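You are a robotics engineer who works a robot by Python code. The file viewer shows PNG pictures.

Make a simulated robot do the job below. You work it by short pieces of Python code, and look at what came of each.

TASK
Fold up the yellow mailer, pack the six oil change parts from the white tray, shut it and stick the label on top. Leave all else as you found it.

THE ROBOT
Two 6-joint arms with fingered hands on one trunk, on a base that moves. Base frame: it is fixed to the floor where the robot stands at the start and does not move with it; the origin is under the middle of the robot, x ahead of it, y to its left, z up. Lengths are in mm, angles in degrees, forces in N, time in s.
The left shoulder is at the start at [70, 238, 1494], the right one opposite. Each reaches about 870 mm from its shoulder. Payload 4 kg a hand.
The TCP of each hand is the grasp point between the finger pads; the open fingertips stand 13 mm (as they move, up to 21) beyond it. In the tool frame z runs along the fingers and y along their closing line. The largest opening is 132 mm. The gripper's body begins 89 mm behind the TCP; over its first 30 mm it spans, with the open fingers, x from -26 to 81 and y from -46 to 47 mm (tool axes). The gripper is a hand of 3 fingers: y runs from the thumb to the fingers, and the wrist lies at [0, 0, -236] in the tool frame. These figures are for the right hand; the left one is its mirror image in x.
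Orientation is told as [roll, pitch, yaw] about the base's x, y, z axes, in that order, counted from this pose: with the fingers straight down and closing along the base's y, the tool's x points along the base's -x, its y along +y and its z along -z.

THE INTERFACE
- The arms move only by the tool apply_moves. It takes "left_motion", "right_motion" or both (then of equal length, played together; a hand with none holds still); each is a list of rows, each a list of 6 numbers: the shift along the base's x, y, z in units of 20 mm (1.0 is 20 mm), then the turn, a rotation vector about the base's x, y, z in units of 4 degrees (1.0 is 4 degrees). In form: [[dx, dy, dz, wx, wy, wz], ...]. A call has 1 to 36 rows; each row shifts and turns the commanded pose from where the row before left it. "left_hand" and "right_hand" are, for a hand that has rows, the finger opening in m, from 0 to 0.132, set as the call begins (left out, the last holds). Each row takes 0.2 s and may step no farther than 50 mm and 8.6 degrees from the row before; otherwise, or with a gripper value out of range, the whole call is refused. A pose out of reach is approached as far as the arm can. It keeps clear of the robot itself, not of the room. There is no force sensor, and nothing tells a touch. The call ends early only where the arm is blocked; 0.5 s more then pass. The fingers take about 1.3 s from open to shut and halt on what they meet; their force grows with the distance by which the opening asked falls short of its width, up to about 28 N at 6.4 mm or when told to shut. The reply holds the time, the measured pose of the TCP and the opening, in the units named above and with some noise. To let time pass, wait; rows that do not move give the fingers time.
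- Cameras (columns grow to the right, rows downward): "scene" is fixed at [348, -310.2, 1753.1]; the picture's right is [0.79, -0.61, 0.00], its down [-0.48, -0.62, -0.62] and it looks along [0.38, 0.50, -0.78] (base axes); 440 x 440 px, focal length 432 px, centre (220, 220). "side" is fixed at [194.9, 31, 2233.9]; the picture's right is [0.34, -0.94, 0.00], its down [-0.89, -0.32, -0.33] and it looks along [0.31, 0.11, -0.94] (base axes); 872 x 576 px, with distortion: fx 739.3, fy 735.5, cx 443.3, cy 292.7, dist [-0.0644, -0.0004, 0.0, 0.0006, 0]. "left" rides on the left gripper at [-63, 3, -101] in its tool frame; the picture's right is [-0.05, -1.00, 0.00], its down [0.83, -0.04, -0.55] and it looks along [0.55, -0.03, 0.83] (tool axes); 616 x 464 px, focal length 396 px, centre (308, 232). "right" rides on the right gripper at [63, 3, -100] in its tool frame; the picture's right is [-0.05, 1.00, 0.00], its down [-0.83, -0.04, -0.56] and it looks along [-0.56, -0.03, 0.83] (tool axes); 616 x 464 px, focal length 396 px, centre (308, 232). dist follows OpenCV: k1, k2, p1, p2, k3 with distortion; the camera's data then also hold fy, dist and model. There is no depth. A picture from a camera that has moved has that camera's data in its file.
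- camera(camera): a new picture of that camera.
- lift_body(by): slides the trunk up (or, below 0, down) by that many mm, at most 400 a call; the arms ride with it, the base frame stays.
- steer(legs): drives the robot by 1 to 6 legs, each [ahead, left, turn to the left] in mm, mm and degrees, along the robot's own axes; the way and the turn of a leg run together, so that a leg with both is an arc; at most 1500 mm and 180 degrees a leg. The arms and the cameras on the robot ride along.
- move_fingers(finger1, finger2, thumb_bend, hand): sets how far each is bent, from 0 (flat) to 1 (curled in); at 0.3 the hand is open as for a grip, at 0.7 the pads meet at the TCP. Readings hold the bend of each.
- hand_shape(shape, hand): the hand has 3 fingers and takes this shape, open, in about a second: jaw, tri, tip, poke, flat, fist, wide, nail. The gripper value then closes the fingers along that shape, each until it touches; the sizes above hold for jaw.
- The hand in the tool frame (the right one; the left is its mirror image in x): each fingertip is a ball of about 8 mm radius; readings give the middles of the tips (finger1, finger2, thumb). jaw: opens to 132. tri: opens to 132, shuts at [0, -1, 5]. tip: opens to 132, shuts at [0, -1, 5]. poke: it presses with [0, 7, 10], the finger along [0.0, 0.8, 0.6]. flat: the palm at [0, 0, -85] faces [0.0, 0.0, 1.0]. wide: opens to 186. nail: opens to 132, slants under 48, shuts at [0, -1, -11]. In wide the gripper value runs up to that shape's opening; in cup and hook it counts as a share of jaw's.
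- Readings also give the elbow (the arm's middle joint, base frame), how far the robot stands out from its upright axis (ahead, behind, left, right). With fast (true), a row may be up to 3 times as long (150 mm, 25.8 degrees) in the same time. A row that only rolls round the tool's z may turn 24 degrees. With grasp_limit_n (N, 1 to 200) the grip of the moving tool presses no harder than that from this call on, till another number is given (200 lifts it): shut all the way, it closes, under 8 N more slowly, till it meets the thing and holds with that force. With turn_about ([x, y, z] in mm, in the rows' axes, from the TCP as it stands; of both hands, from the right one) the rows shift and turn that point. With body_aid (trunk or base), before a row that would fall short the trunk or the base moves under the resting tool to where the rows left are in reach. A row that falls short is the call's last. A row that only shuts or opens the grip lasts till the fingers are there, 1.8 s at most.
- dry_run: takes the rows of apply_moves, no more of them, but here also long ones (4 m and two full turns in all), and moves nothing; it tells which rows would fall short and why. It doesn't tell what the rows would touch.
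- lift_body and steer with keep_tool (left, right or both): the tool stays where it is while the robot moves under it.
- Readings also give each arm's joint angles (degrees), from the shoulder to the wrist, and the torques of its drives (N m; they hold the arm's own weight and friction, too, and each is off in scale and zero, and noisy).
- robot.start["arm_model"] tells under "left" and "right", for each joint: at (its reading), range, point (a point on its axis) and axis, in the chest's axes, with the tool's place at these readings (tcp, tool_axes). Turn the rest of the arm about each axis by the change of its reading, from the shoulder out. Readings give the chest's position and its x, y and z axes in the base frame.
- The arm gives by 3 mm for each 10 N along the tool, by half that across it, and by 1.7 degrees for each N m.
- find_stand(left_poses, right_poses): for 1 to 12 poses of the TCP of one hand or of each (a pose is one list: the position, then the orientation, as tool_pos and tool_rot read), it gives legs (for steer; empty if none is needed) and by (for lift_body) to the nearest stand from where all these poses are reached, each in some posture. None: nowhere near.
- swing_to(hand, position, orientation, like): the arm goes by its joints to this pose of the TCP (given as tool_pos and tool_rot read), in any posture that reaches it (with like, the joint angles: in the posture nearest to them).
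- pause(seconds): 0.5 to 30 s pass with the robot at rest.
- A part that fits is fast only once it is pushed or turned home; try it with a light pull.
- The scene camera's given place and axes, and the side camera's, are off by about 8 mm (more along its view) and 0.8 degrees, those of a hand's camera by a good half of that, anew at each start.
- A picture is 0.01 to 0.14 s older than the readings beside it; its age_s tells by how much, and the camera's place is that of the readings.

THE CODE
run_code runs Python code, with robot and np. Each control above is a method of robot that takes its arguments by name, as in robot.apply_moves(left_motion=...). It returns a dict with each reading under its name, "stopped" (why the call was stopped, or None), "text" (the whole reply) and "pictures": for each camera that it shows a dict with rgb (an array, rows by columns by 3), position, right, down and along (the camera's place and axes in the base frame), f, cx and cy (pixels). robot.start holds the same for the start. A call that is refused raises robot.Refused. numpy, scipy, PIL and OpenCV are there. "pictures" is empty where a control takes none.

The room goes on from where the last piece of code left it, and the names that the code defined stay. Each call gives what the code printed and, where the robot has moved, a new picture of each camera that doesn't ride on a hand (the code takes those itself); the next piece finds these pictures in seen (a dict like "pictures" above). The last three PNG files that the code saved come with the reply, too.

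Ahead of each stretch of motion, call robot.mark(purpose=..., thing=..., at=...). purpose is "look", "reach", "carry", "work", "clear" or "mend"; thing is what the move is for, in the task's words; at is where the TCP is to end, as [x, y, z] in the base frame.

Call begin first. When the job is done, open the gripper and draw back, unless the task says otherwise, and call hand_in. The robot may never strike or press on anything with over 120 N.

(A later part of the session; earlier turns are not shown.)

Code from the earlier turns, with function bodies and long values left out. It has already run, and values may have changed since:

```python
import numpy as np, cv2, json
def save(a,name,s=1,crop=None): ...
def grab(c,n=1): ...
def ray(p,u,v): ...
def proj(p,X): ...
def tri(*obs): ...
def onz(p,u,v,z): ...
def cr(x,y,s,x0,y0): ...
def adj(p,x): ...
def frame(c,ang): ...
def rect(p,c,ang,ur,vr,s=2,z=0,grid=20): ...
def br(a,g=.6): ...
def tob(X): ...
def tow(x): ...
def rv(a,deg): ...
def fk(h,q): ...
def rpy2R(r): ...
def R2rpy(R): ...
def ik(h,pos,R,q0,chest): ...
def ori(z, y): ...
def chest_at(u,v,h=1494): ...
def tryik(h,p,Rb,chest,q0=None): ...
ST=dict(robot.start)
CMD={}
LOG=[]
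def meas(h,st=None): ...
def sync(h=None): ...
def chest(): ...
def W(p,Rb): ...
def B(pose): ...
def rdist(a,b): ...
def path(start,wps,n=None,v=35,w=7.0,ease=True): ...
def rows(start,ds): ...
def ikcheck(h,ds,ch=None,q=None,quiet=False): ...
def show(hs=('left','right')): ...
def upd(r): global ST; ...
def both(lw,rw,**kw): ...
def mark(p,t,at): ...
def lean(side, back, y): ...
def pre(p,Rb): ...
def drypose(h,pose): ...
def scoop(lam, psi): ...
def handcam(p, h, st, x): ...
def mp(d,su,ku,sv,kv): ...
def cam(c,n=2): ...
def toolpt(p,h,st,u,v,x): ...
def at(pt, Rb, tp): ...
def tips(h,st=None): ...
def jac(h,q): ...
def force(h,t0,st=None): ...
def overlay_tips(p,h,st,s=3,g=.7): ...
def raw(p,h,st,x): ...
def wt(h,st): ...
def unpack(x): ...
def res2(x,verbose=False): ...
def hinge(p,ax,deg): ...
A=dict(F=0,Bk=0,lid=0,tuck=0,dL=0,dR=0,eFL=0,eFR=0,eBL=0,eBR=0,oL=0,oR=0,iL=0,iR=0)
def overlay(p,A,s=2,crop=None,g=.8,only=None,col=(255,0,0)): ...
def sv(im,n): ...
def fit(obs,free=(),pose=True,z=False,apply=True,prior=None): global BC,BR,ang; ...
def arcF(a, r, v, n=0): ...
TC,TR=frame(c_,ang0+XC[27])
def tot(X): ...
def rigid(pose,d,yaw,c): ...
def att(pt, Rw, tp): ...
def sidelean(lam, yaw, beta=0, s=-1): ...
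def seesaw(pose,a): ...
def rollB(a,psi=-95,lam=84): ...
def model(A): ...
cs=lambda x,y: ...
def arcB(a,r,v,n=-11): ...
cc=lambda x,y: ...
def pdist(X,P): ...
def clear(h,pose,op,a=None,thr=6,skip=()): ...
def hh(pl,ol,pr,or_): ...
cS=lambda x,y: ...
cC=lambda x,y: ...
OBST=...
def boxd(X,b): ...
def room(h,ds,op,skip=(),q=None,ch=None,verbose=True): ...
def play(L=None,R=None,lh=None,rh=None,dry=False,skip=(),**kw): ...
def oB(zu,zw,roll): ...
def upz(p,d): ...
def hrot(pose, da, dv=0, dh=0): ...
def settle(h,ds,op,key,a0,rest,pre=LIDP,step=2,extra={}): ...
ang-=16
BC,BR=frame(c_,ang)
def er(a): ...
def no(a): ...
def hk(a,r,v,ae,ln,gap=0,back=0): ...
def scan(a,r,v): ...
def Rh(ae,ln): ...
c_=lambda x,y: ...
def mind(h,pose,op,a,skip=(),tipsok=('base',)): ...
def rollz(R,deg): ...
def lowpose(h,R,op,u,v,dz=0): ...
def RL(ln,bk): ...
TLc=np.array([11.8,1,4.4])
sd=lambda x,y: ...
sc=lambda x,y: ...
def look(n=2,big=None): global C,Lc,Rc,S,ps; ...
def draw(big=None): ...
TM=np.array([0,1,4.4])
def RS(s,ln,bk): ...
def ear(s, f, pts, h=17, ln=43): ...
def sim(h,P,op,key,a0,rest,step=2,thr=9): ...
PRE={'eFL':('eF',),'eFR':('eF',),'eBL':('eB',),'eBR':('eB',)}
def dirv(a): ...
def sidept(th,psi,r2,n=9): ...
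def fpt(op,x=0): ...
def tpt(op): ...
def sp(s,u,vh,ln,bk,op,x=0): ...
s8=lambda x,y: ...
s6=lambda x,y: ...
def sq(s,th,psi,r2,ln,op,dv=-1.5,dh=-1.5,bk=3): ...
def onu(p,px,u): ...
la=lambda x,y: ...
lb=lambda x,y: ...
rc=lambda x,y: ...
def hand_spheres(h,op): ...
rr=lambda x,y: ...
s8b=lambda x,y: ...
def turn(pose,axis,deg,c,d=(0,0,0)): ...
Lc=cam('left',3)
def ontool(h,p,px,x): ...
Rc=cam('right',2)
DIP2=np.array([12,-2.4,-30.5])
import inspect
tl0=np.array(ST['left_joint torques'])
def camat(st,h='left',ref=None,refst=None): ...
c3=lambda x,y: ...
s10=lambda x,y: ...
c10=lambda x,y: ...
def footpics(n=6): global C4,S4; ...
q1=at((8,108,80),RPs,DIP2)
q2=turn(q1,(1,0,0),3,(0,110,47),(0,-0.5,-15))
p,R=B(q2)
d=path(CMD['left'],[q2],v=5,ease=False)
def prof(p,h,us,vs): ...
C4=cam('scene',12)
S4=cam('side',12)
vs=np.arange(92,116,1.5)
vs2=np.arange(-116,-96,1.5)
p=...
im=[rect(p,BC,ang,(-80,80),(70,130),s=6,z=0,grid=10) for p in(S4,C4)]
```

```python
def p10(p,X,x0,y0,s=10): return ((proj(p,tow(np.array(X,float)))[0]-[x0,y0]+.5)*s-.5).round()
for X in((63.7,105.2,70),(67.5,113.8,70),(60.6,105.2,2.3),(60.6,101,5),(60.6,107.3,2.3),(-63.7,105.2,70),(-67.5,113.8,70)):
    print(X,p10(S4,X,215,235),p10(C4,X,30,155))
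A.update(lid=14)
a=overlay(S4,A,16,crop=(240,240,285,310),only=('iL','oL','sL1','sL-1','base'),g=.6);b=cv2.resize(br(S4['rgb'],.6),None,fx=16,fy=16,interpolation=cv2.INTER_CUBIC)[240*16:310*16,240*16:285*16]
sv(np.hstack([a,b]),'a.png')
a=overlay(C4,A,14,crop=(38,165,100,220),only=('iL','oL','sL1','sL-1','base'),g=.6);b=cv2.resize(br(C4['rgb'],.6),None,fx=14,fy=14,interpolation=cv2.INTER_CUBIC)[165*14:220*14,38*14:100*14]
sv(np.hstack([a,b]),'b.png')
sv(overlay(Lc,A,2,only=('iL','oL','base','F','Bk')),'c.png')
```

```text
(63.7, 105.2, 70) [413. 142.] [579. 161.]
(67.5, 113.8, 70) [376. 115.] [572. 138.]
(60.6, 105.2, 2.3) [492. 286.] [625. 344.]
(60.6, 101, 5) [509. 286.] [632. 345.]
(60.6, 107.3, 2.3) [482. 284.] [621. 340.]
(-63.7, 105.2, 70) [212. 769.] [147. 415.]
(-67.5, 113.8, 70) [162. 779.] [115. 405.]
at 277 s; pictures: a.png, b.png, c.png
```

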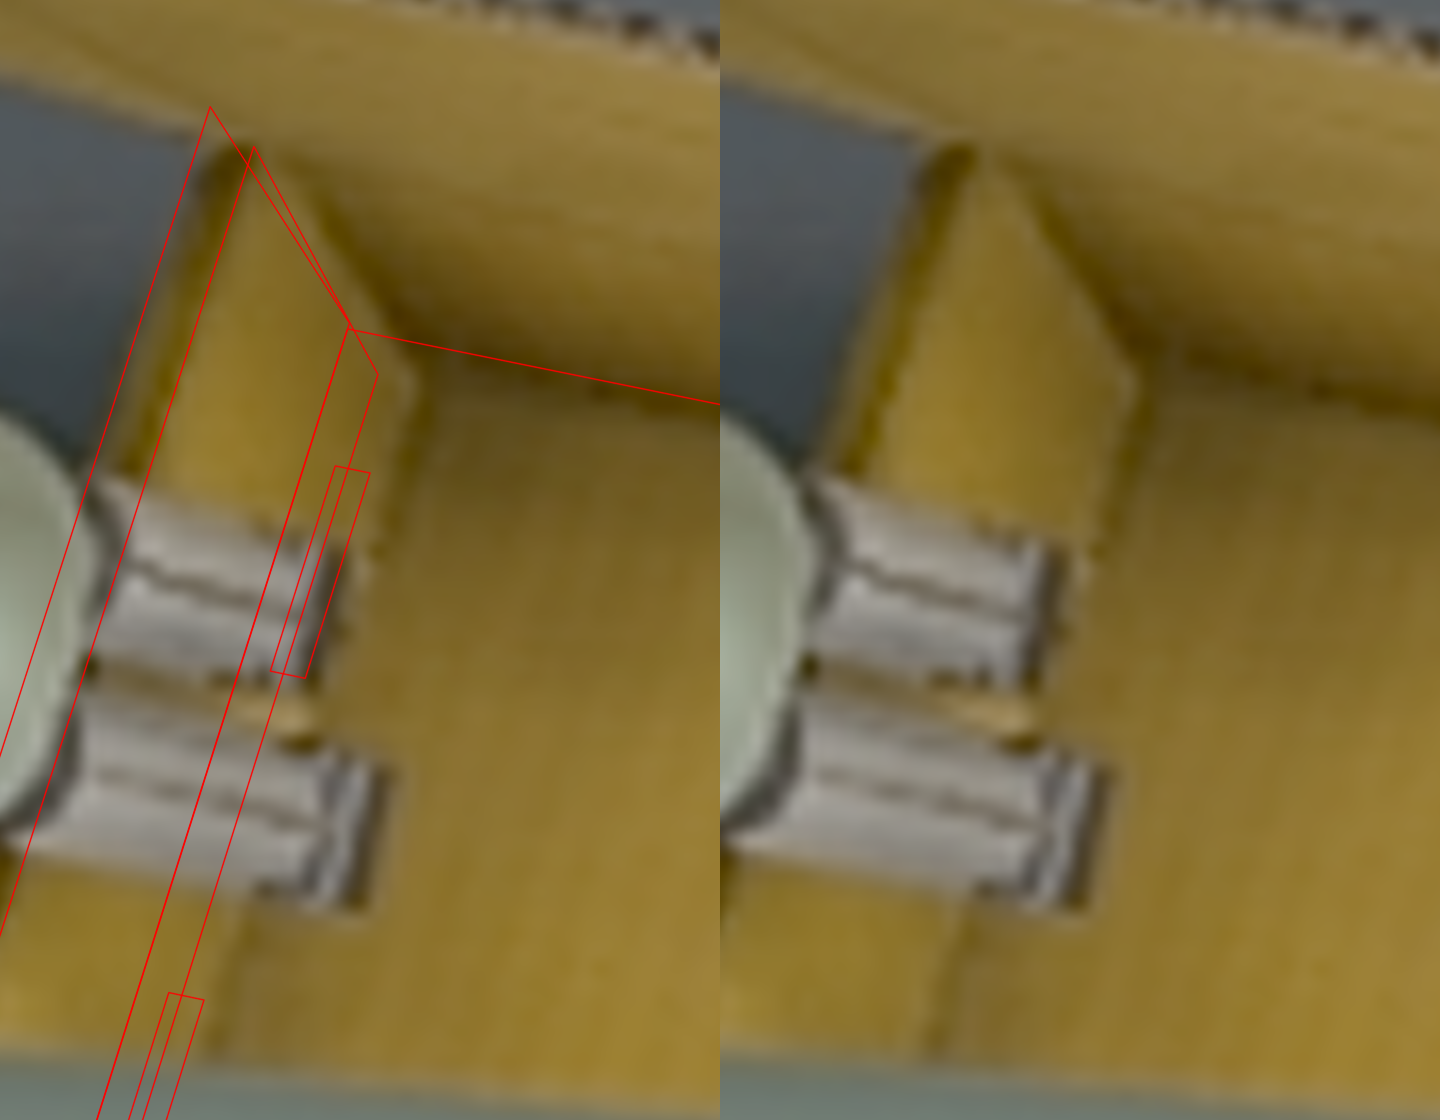

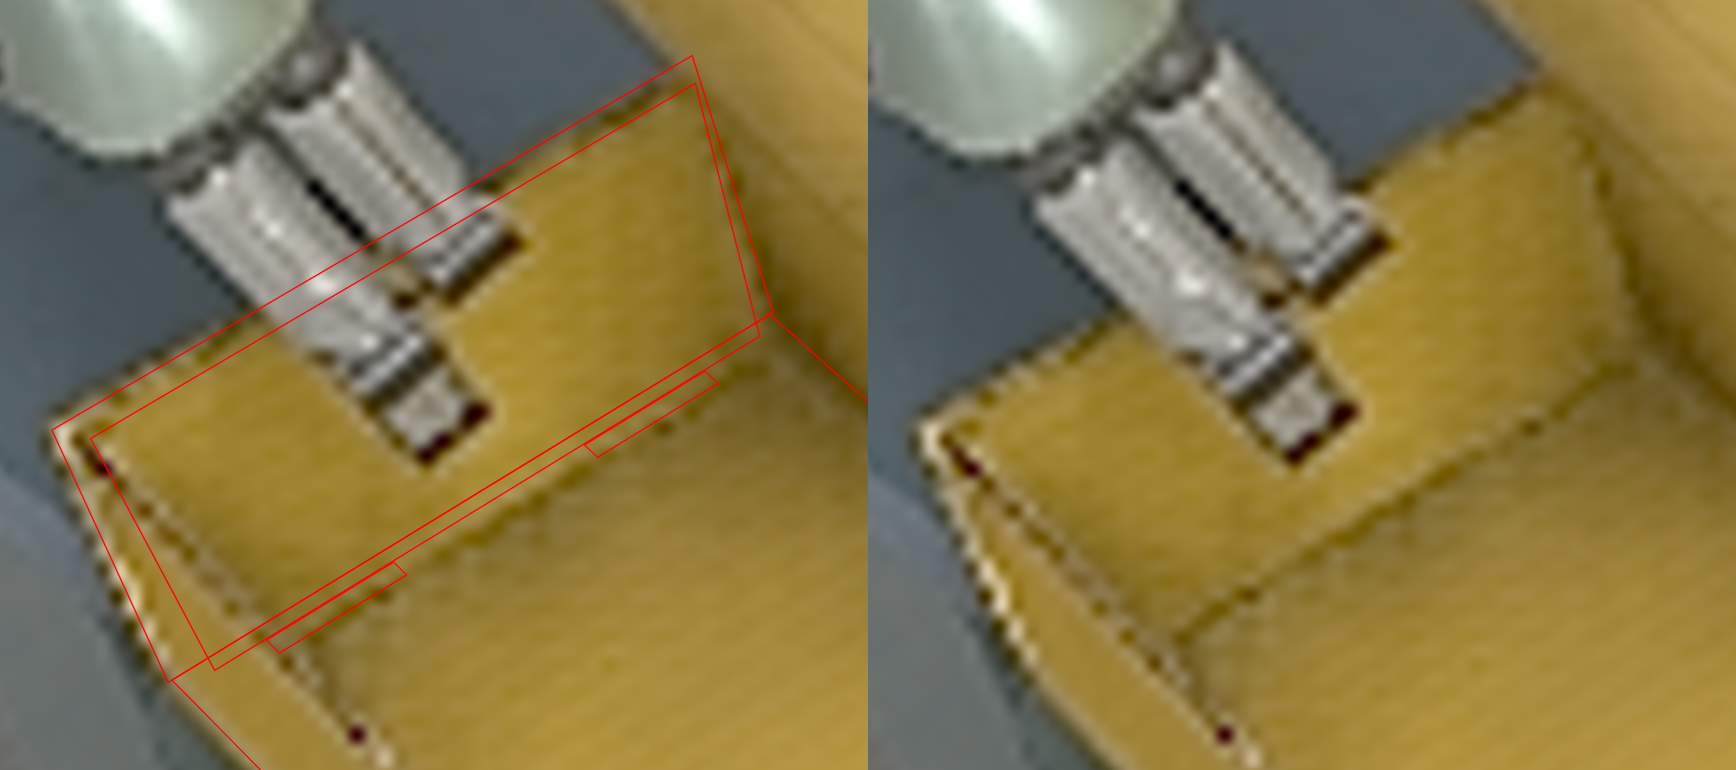

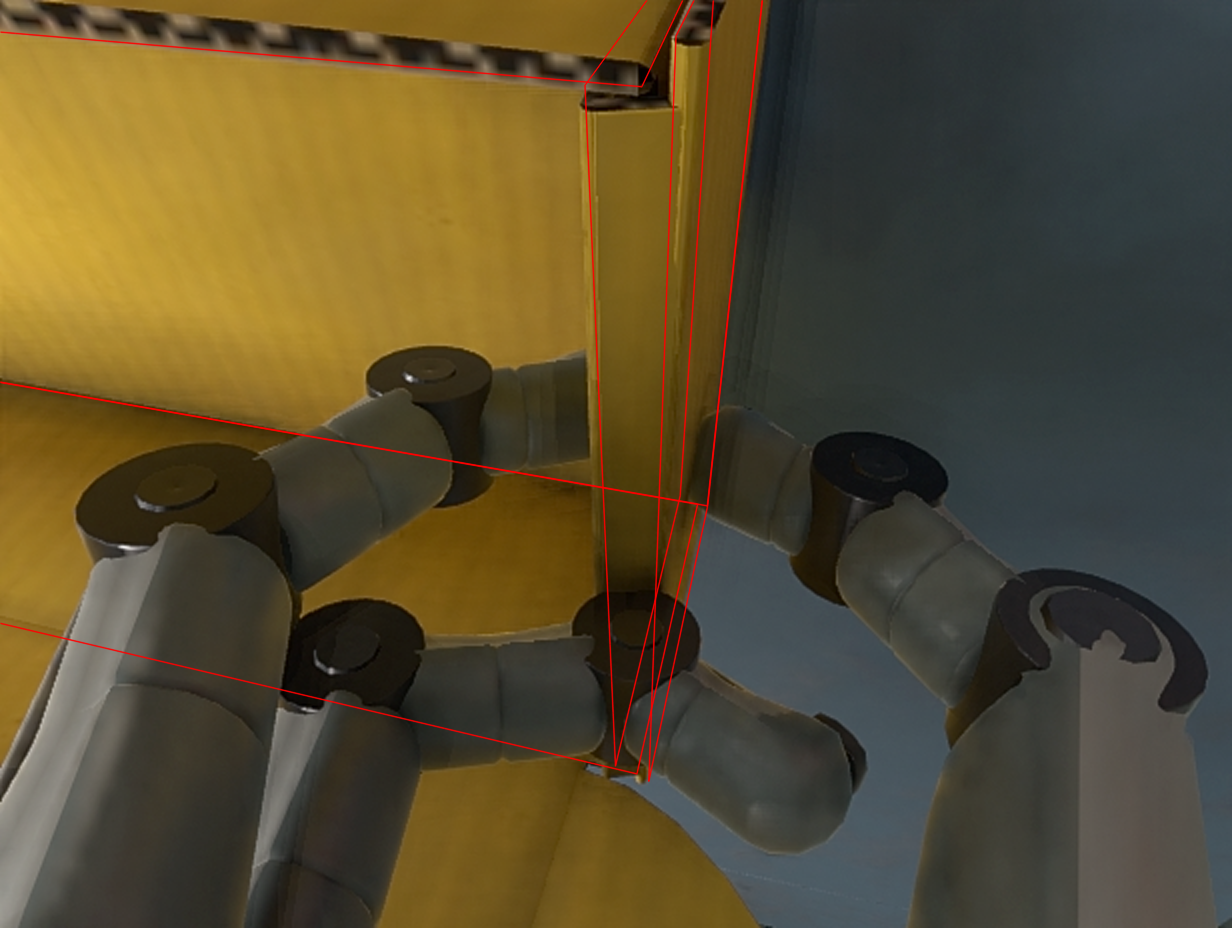

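```python
q3=upz(q2,10)
play(L=path(CMD['left'],[q3],v=6,ease=False))
print(force('left',tl0),ST['left_fingertips'])
r=upd(robot.move_fingers(thumb_bend=0.67,hand='left'))
footpics()
def footv():
    vs=np.arange(92,116,1.5);print(vs)
    print('side ',prof(S4,0,np.linspace(-20,-10,20),vs).round().astype(int),prof(S4,0,np.linspace(48,58,20),vs).round().astype(int))
    print('scene',prof(C4,0,np.linspace(-15,15,20),vs).round().astype(int))
    vs2=np.arange(-116,-96,1.5)
    for nm,p in(('side',S4),('scene',C4)):
        g=prof(p,0,np.linspace(25,45,20),np.arange(-116,-100,.25));w=np.clip(np.median(g)*.9-g,0,None);print(nm,'right slot centre',(w*np.arange(-116,-100,.25)).sum()/w.sum())
footv()
```

```text
[1.2 4.6 6.4] [[-12.5, 1.9, -4.3], [11.5, -23.1, -46.4], [1.0, -22.2, -1.1]]
left box pos [  0.3 100.2  47.2] meas-cmd [-3.   3.8  3.5] rot dev [ 0.3 -0.2  0.4] w 10.8 fingers q [-19.6, -8.0, 0.0, 109.7, 8.1, -78.6, -103.0] tq [-1.12, -4.45, -0.08, 2.17, 1.45, -1.1, -0.18]
[[-12.5  96.3  47.2]
 [  3.1 131.   88.2]
 [  1.9 117.4  41.6]] [0.73, 1.0, 0.41] [[-12.3, 4.6, -2.1], [12.6, -21.2, -45.1], [0.1, -18.1, 1.8]] [1.  8.9 9.1]
knuckle [  4.8 109.4  78.4]
[ 92.   93.5  95.   96.5  98.   99.5 101.  102.5 104.  105.5 107.  108.5 110.  111.5 113.  114.5]
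side  [72 71 72 71 68 64 68 81 86 87 89 90 90 89 91 92] [41 41 41 37 34 41 57 62 62 65 67 71 73 76 79 80]
scene [ 78  77  77  77  74  68  62  67  85 104 111 110 108 108 106 106]
side right slot centre -109.56683952765705
scene right slot centre -109.83844431577407
at 279 s; pictures: scene, side, a.png, b.png, c.png
```

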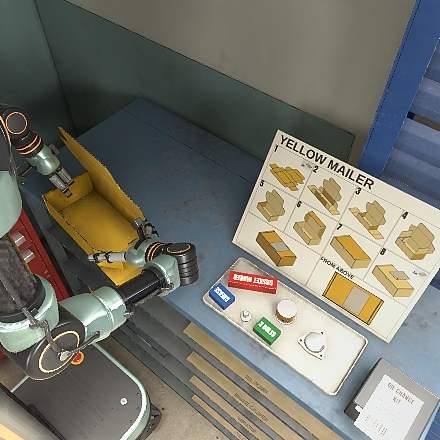

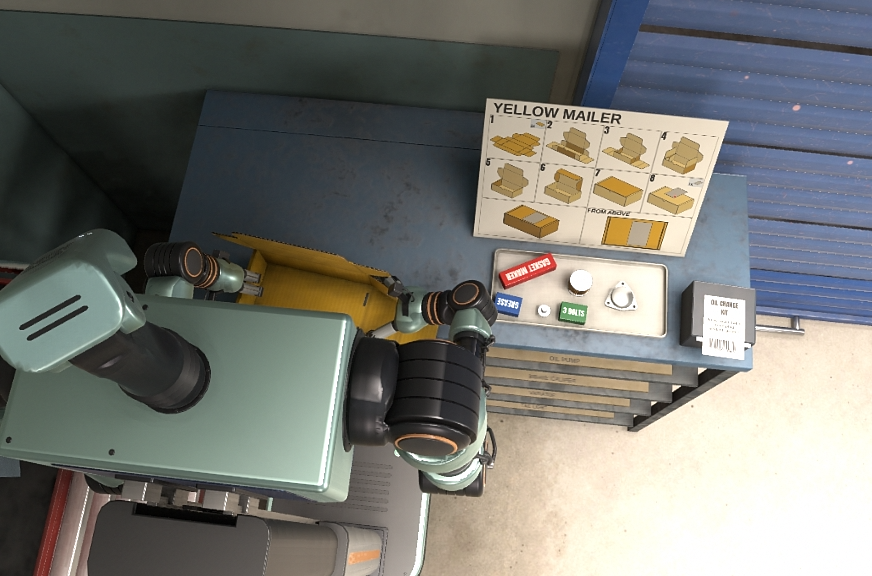

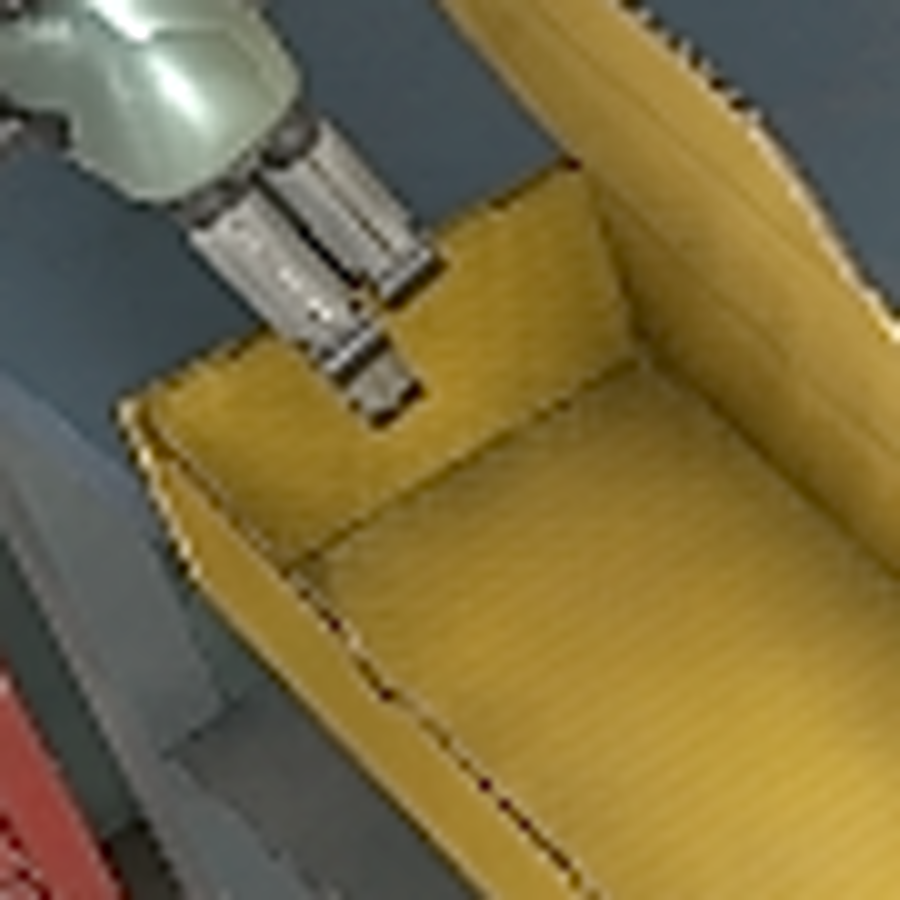

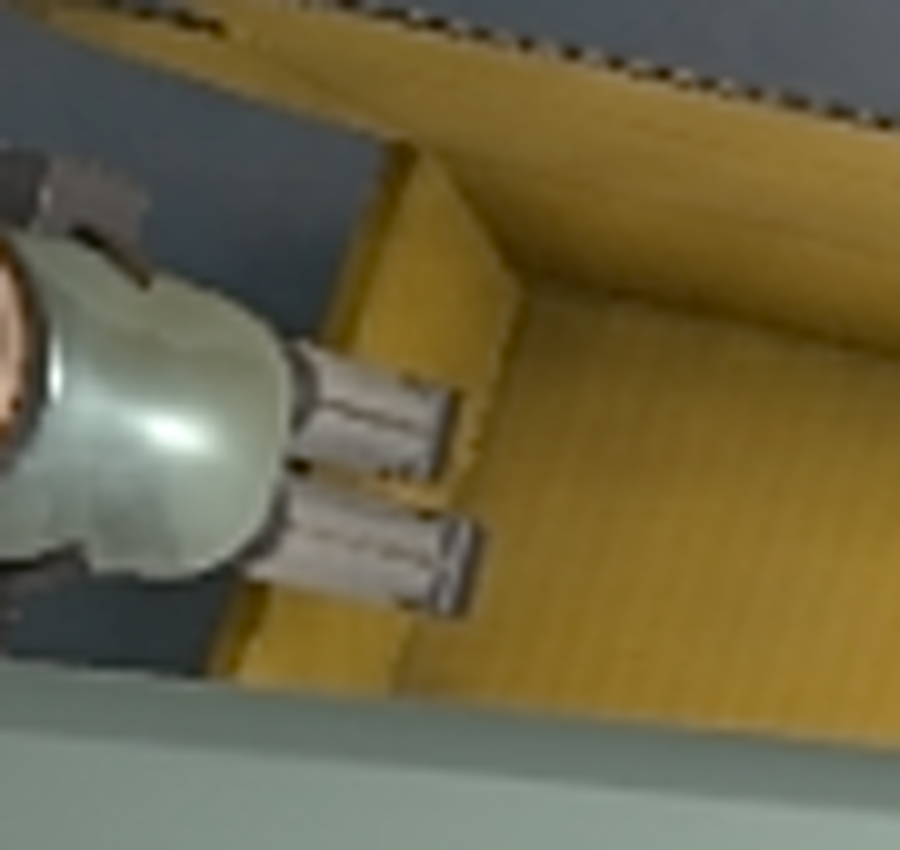

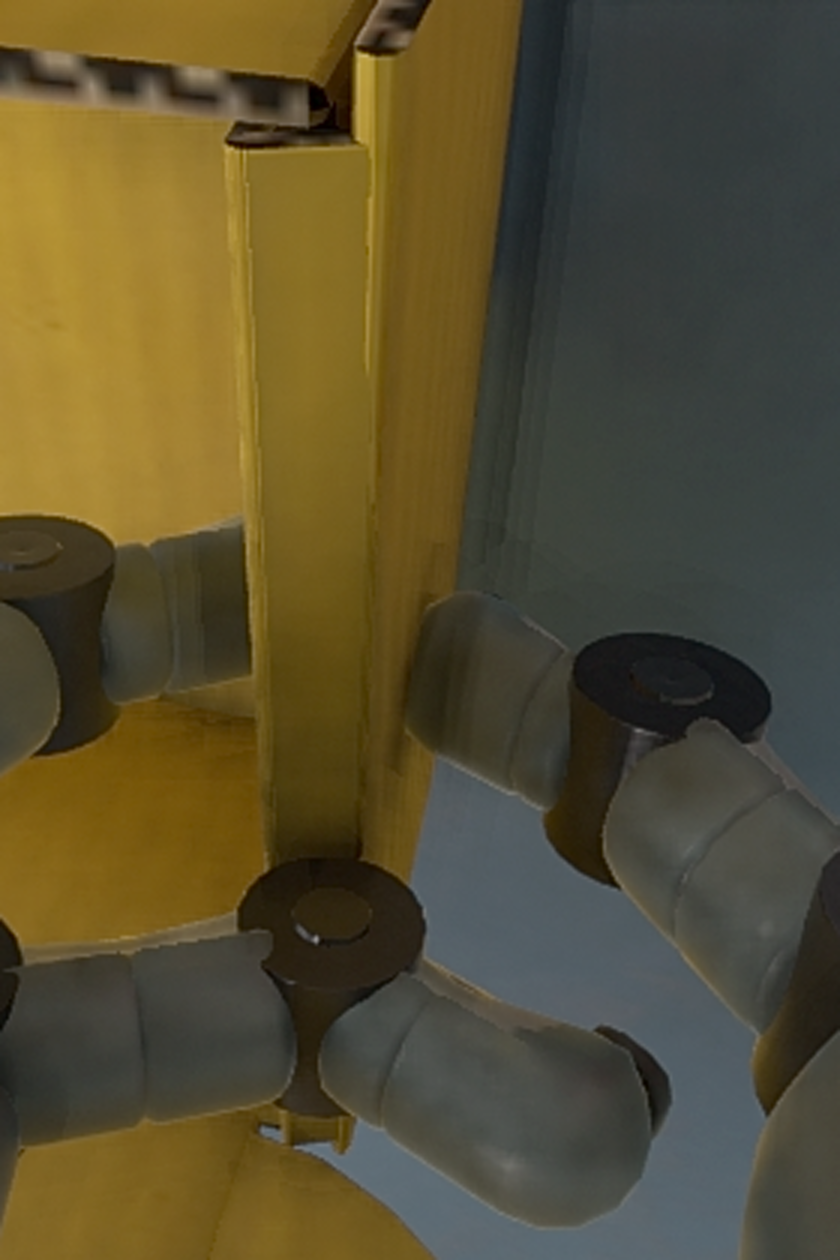

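```python
q4=turn(q3,(1,0,0),0,(0,110,47),(0,6,2))
play(L=path(CMD['left'],[q4],v=4,ease=False))
footpics();footv()
```

```text
left box pos [ -0.  102.5  48.1] meas-cmd [-3.3  0.1  2.4] rot dev [ 0.1 -0.   0.3] w 10.8 fingers q [-19.3, -7.2, 0.0, 109.7, 9.0, -78.9, -102.6] tq [0.76, -1.07, -0.16, 4.58, 0.36, -0.56, -0.14]
[[-12.7  98.7  49.3]
 [  3.  133.5  89. ]
 [  1.6 119.7  42.4]] [0.73, 1.0, 0.41] [[-12.0, 4.8, -3.2], [12.6, -21.2, -45.1], [0.1, -18.1, 1.8]] [1.3 1.7 3.6]
knuckle [  4.6 111.8  79.3]
[ 92.   93.5  95.   96.5  98.   99.5 101.  102.5 104.  105.5 107.  108.5 110.  111.5 113.  114.5]
side  [75 72 72 71 69 65 63 73 82 84 86 86 86 87 88 89] [41 41 42 40 36 35 47 59 60 62 65 68 72 74 76 78]
scene [ 80  77  76  76  76  72  64  61  73  94 109 111 109 109 108 106]
side right slot centre -108.66353398460129
scene right slot centre -108.50440790024439
at 280 s; pictures: scene, side, a.png, b.png, c.png
```

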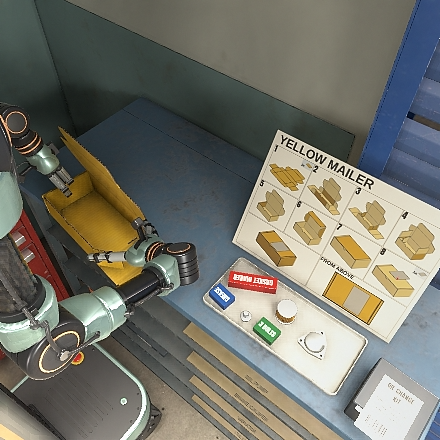

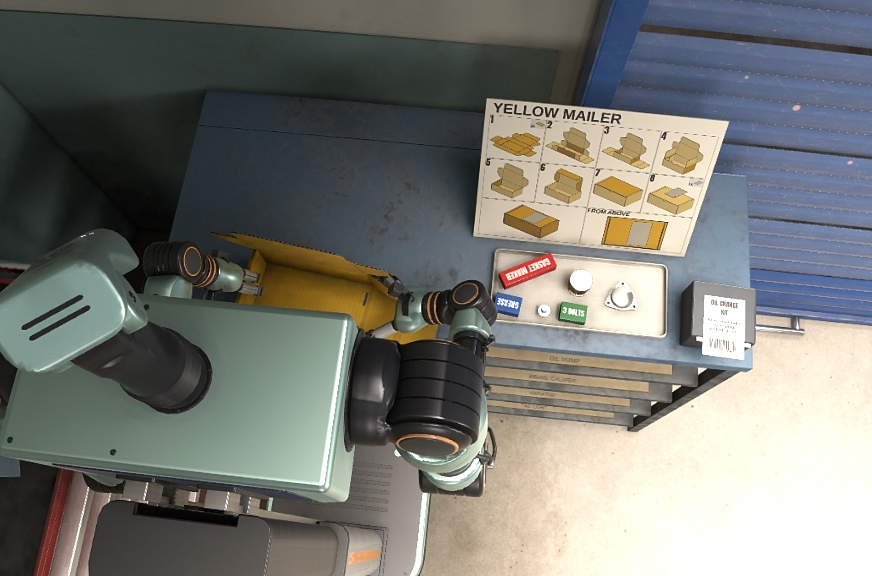

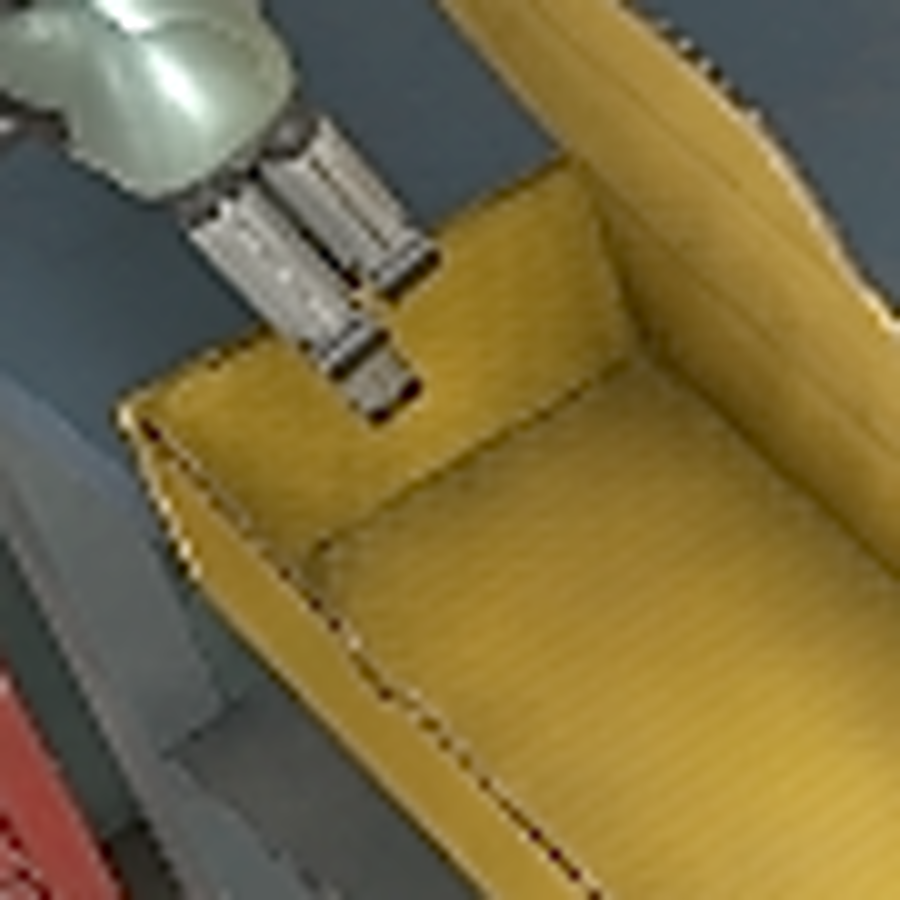

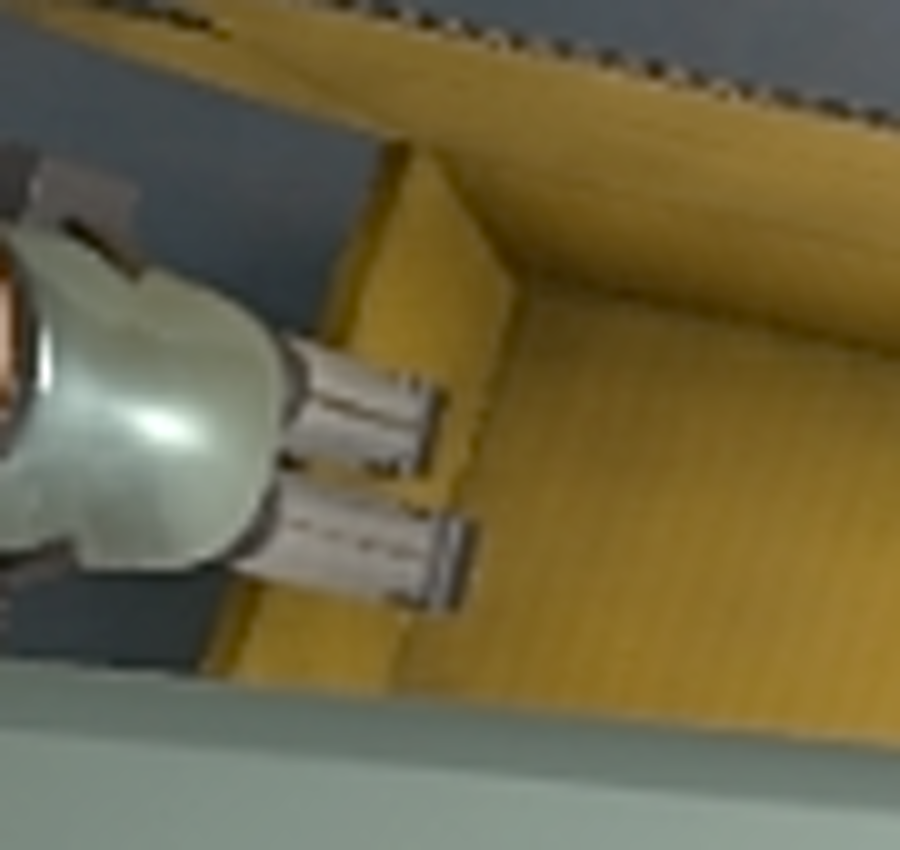

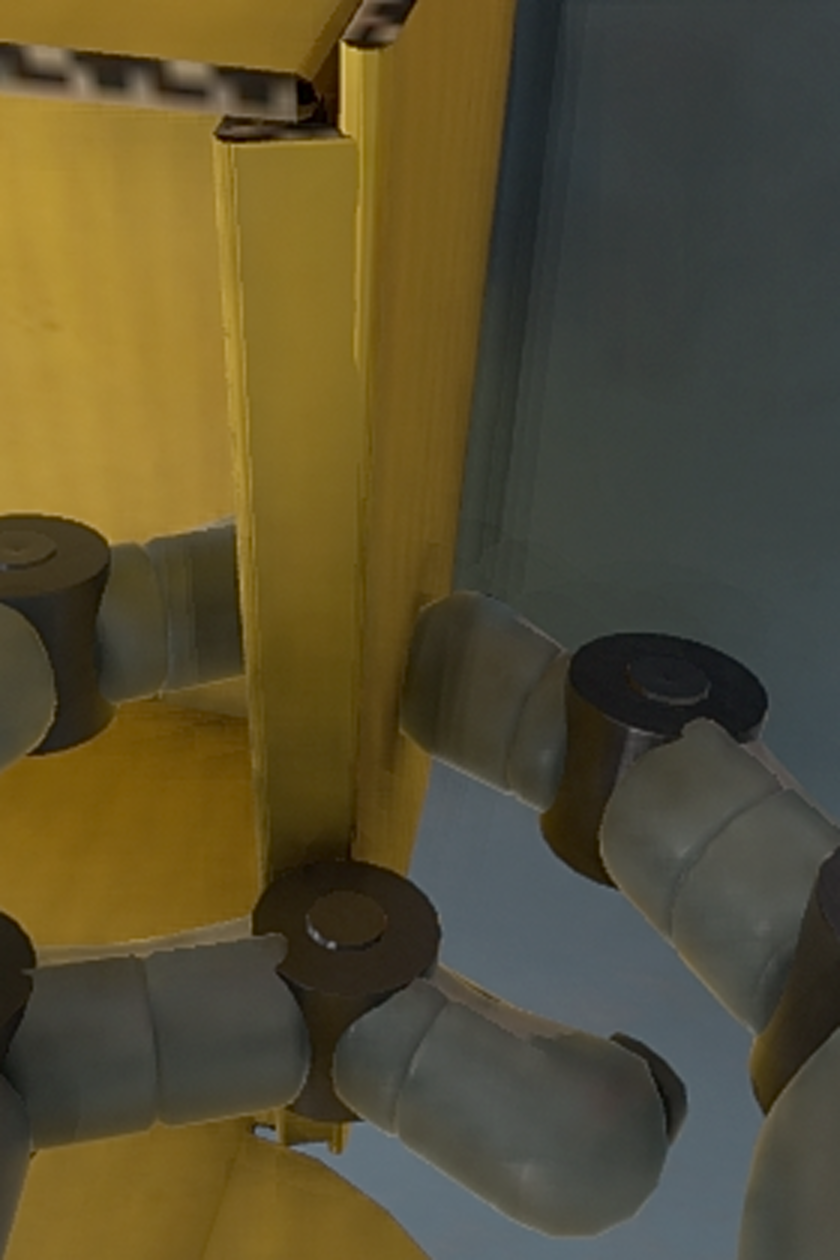

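```python
r=upd(robot.move_fingers(finger1=0.62,thumb_bend=0.53,hand='left'))
footpics();footv()
```

```text
left box pos [ -0.7 103.4  48.4] meas-cmd [-4.   1.   2.7] rot dev [-0.1  0.1 -0. ] w 39.5 fingers q [-19.2, -6.8, 0.0, 109.6, 9.5, -79.2, -102.8] tq [0.64, -1.34, -0.19, 5.1, 0.42, -0.32, -0.02]
[[-14.4  81.   49.5]
 [  1.6 134.7  86.6]
 [  1.7 132.4  41.7]] [0.62, 1.0, 0.43] [[-12.7, 23.0, 1.1], [11.0, -21.9, -42.9], [0.4, -29.8, 0.1]] [0.7 1.8 3.3]
knuckle [  4.1 112.8  79.5]
[ 92.   93.5  95.   96.5  98.   99.5 101.  102.5 104.  105.5 107.  108.5 110.  111.5 113.  114.5]
side  [73 70 68 66 64 59 53 56 71 79 81 84 84 86 87 88] [43 42 41 41 38 34 36 47 56 59 61 64 67 70 72 75]
scene [ 84  82  80  79  79  77  71  63  62  74  93 104 106 106 106 102]
side right slot centre -107.14550098713949
scene right slot centre -106.98461050785066
at 281 s; pictures: scene, side, a.png, b.png, c.png
```

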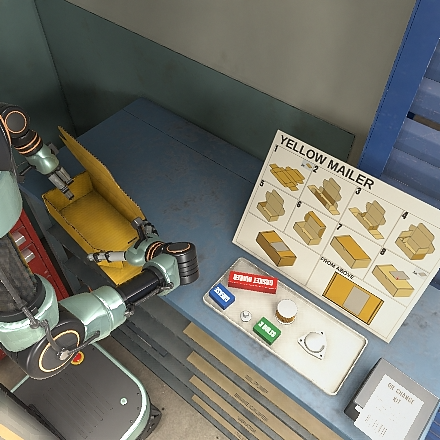

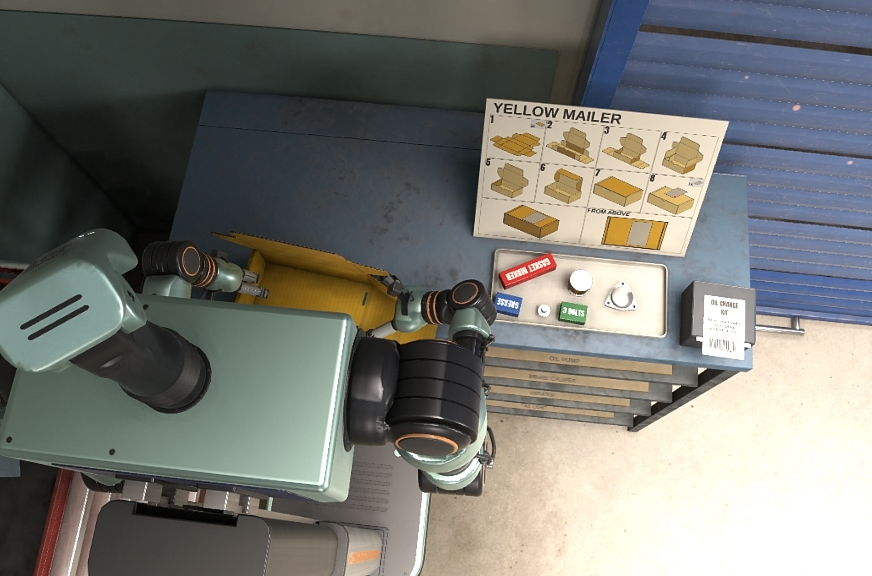

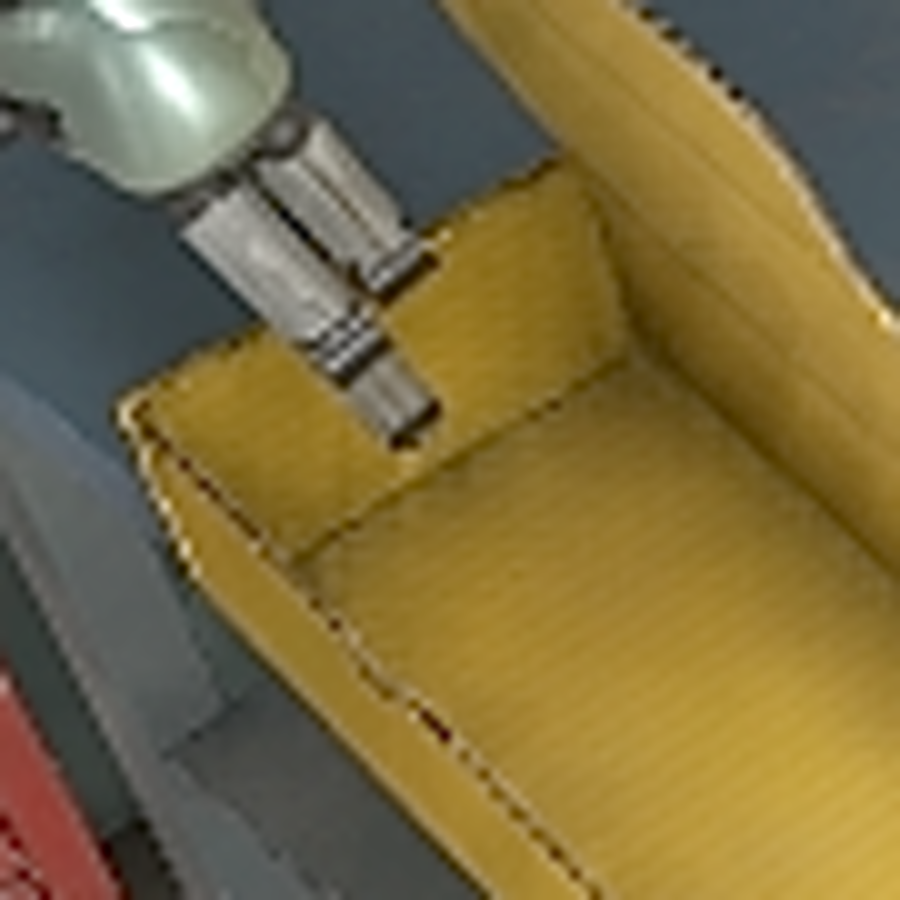

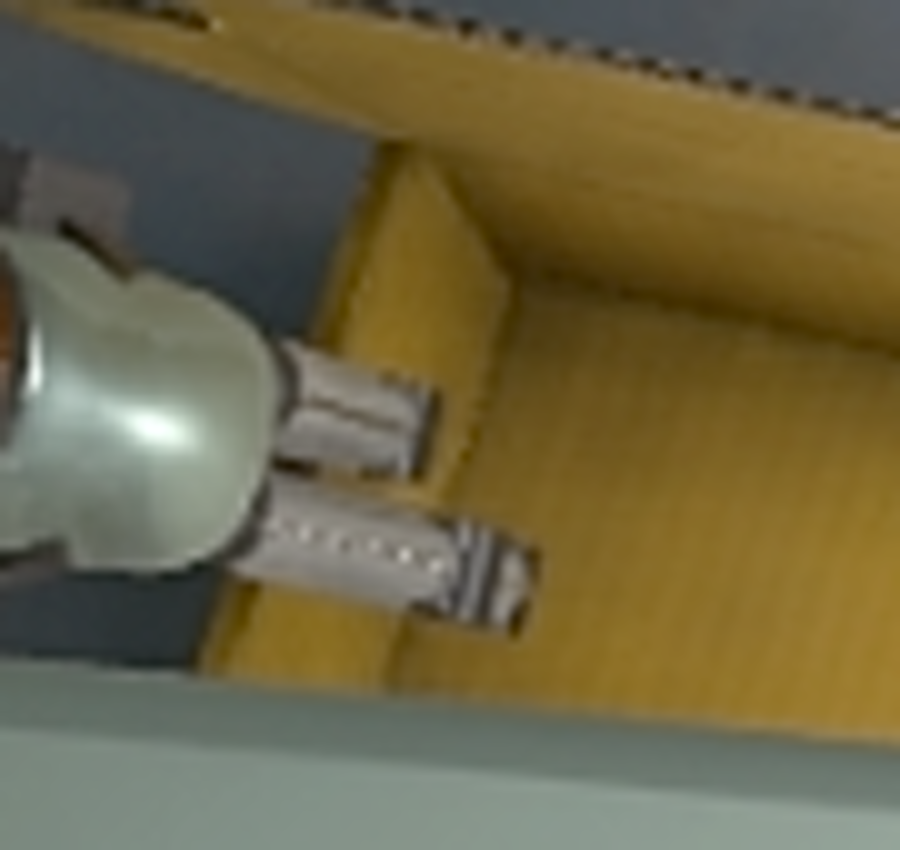

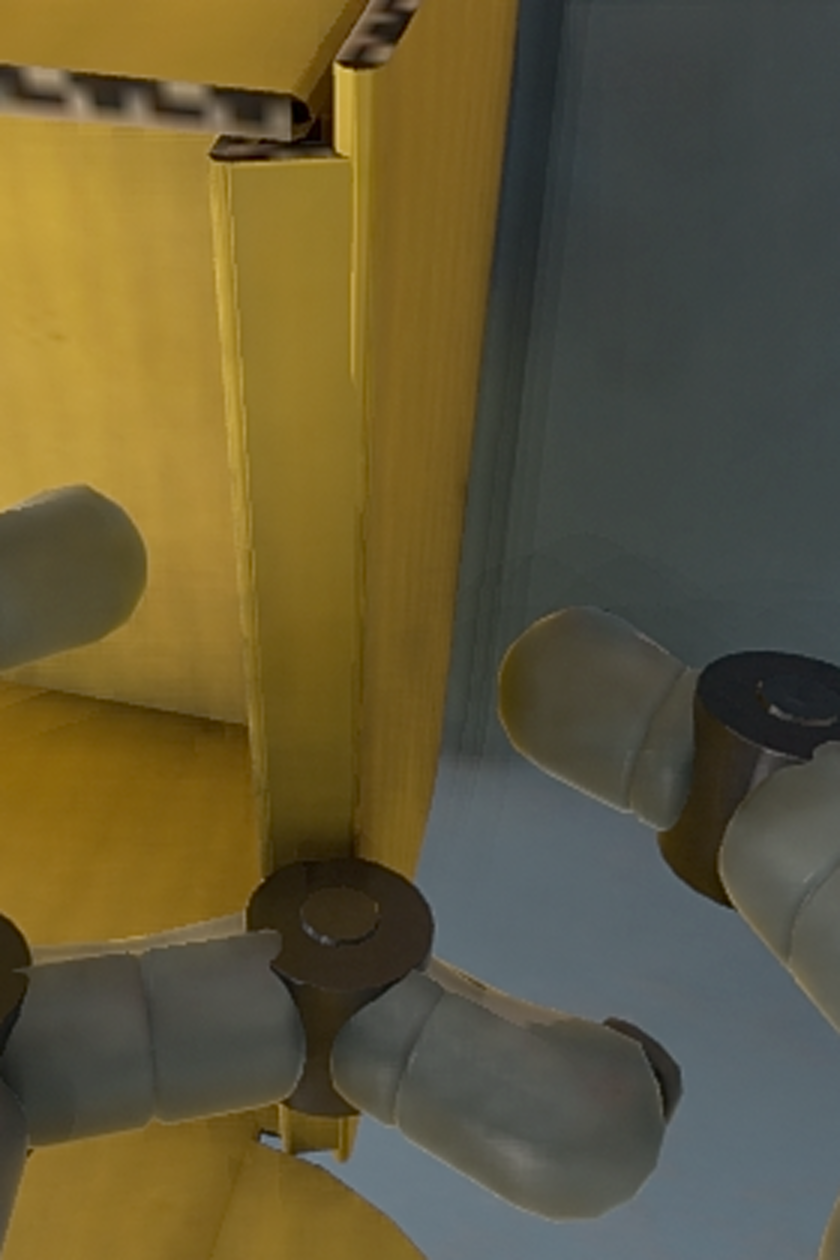

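```python
import linecache,re
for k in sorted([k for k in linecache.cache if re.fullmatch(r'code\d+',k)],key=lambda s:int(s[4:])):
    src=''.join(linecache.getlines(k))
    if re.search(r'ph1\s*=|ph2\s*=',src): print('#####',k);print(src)
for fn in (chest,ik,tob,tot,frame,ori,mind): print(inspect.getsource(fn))
print(ang,BC,TC,TR,OBST,TM,TLc,PRE)
print('robot in box',tob(np.r_[ST['robot x, y, heading'][:2],BC[2]]),'start in table',tot(np.array([0,0,882.])))
print([ (l['time_s'],l['robot x, y, heading']) for i,l in enumerate(LOG) if i==0 or np.linalg.norm(np.array(l['robot x, y, heading'])-LOG[i-1]['robot x, y, heading'])>8])
```

```text
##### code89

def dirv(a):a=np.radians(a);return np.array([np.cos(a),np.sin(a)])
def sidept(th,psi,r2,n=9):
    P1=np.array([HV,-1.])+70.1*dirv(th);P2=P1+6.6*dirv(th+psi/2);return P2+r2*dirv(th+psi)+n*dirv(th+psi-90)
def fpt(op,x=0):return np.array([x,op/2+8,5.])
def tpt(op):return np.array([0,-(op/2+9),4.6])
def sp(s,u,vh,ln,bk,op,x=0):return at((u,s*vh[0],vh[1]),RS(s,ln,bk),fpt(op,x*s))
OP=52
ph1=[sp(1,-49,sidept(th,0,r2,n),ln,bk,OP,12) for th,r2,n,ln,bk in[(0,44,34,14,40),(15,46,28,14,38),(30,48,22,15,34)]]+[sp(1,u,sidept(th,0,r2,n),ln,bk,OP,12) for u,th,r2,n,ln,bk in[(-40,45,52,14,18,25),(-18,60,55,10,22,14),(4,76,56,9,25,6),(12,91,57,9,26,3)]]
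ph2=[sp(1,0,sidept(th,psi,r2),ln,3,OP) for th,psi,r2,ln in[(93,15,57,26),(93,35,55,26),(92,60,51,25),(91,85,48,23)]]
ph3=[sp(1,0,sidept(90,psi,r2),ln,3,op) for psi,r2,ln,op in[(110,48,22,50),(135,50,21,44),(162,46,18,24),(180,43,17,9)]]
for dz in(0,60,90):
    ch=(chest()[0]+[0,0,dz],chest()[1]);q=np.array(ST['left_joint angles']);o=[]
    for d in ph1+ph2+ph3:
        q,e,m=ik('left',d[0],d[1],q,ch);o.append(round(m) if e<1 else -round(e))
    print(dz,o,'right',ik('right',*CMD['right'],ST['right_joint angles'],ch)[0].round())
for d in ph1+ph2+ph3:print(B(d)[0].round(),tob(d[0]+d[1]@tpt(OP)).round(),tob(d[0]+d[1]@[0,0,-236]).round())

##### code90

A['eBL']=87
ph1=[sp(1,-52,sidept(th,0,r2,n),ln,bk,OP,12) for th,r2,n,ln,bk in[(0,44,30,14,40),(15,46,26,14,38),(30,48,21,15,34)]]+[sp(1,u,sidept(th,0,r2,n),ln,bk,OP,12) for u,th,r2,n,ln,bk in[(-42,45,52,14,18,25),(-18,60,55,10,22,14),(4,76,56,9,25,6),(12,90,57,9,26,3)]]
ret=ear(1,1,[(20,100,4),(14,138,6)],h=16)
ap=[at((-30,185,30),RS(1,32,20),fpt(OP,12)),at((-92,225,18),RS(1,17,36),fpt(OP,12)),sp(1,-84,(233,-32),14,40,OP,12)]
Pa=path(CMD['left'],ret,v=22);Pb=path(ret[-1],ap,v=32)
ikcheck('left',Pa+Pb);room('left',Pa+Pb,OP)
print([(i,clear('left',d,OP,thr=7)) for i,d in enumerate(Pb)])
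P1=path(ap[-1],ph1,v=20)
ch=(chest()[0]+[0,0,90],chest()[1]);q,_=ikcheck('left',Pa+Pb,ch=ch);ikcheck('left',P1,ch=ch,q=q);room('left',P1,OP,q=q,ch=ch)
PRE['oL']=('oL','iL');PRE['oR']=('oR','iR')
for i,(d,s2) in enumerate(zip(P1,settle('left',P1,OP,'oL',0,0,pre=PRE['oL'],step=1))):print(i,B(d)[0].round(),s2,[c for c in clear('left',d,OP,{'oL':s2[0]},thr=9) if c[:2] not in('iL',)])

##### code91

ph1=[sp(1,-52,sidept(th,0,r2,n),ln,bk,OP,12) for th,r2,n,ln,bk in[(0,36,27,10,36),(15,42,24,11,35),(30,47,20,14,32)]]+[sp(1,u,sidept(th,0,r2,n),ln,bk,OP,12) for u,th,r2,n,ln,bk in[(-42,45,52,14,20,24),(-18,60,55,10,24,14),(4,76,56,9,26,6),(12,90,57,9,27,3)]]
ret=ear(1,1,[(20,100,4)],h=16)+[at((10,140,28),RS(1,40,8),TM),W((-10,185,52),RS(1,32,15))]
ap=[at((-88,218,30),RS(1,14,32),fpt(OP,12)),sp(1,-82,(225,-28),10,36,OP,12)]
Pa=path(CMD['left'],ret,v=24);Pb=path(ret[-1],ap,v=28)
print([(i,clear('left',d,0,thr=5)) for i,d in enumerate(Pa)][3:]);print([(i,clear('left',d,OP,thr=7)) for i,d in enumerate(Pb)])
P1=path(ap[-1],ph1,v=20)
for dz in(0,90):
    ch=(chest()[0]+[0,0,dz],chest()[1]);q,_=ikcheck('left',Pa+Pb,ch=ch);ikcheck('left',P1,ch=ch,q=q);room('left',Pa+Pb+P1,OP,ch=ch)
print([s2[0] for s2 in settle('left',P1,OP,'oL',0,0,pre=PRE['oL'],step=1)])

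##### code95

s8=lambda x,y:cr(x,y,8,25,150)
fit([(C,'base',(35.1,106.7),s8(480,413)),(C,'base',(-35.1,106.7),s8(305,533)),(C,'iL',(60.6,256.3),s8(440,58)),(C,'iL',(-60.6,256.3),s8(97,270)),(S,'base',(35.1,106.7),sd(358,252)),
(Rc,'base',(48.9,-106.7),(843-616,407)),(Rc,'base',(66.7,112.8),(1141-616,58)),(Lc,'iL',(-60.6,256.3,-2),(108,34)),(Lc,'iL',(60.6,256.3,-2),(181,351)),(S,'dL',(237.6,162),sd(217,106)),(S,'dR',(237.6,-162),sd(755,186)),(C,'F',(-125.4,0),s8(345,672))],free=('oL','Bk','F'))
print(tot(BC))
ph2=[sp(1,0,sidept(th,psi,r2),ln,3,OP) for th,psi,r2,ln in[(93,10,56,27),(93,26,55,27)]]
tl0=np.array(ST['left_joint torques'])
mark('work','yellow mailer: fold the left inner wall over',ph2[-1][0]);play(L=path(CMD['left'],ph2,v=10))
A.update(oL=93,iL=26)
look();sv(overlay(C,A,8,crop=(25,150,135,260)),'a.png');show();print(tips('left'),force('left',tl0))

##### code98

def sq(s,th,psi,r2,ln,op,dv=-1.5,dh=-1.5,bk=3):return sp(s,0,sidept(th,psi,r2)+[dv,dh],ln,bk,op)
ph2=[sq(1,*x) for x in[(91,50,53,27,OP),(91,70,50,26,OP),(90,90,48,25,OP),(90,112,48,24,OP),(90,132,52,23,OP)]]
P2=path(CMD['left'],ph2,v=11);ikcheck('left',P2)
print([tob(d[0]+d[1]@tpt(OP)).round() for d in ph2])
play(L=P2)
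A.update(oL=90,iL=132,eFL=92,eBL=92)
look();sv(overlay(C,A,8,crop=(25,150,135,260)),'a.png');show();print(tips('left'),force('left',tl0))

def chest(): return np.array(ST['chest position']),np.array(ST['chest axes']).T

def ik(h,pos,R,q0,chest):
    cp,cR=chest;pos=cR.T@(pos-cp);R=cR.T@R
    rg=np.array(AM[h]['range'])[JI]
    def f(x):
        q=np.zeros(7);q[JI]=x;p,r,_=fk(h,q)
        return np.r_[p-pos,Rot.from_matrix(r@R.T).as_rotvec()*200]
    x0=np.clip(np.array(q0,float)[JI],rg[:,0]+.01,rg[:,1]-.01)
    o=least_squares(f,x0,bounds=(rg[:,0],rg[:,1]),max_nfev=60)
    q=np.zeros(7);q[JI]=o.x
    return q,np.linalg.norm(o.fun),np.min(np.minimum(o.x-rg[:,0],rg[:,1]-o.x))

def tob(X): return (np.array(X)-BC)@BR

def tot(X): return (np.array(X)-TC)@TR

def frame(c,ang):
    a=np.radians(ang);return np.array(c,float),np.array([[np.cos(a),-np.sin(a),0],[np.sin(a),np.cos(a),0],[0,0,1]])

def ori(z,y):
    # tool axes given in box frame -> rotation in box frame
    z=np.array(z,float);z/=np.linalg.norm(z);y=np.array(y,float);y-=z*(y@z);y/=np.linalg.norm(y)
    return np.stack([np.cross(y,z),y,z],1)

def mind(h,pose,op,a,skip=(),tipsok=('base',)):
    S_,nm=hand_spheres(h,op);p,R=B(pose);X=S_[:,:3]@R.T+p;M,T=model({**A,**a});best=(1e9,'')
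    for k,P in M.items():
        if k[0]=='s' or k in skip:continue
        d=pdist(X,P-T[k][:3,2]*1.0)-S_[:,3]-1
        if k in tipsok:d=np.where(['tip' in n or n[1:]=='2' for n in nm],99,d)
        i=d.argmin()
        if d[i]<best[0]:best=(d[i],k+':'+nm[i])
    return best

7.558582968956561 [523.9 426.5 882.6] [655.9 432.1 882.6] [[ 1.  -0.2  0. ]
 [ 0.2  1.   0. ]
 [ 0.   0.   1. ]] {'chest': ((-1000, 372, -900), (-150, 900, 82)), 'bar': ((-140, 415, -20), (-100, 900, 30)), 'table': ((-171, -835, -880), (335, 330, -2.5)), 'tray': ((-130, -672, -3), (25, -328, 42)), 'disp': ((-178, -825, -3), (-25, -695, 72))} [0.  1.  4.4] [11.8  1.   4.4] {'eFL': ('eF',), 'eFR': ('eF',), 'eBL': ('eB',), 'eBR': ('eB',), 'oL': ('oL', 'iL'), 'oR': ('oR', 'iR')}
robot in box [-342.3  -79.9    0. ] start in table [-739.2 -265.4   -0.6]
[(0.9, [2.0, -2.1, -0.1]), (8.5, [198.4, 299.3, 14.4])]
at 281 s; pictures: none, as the robot has not moved
```

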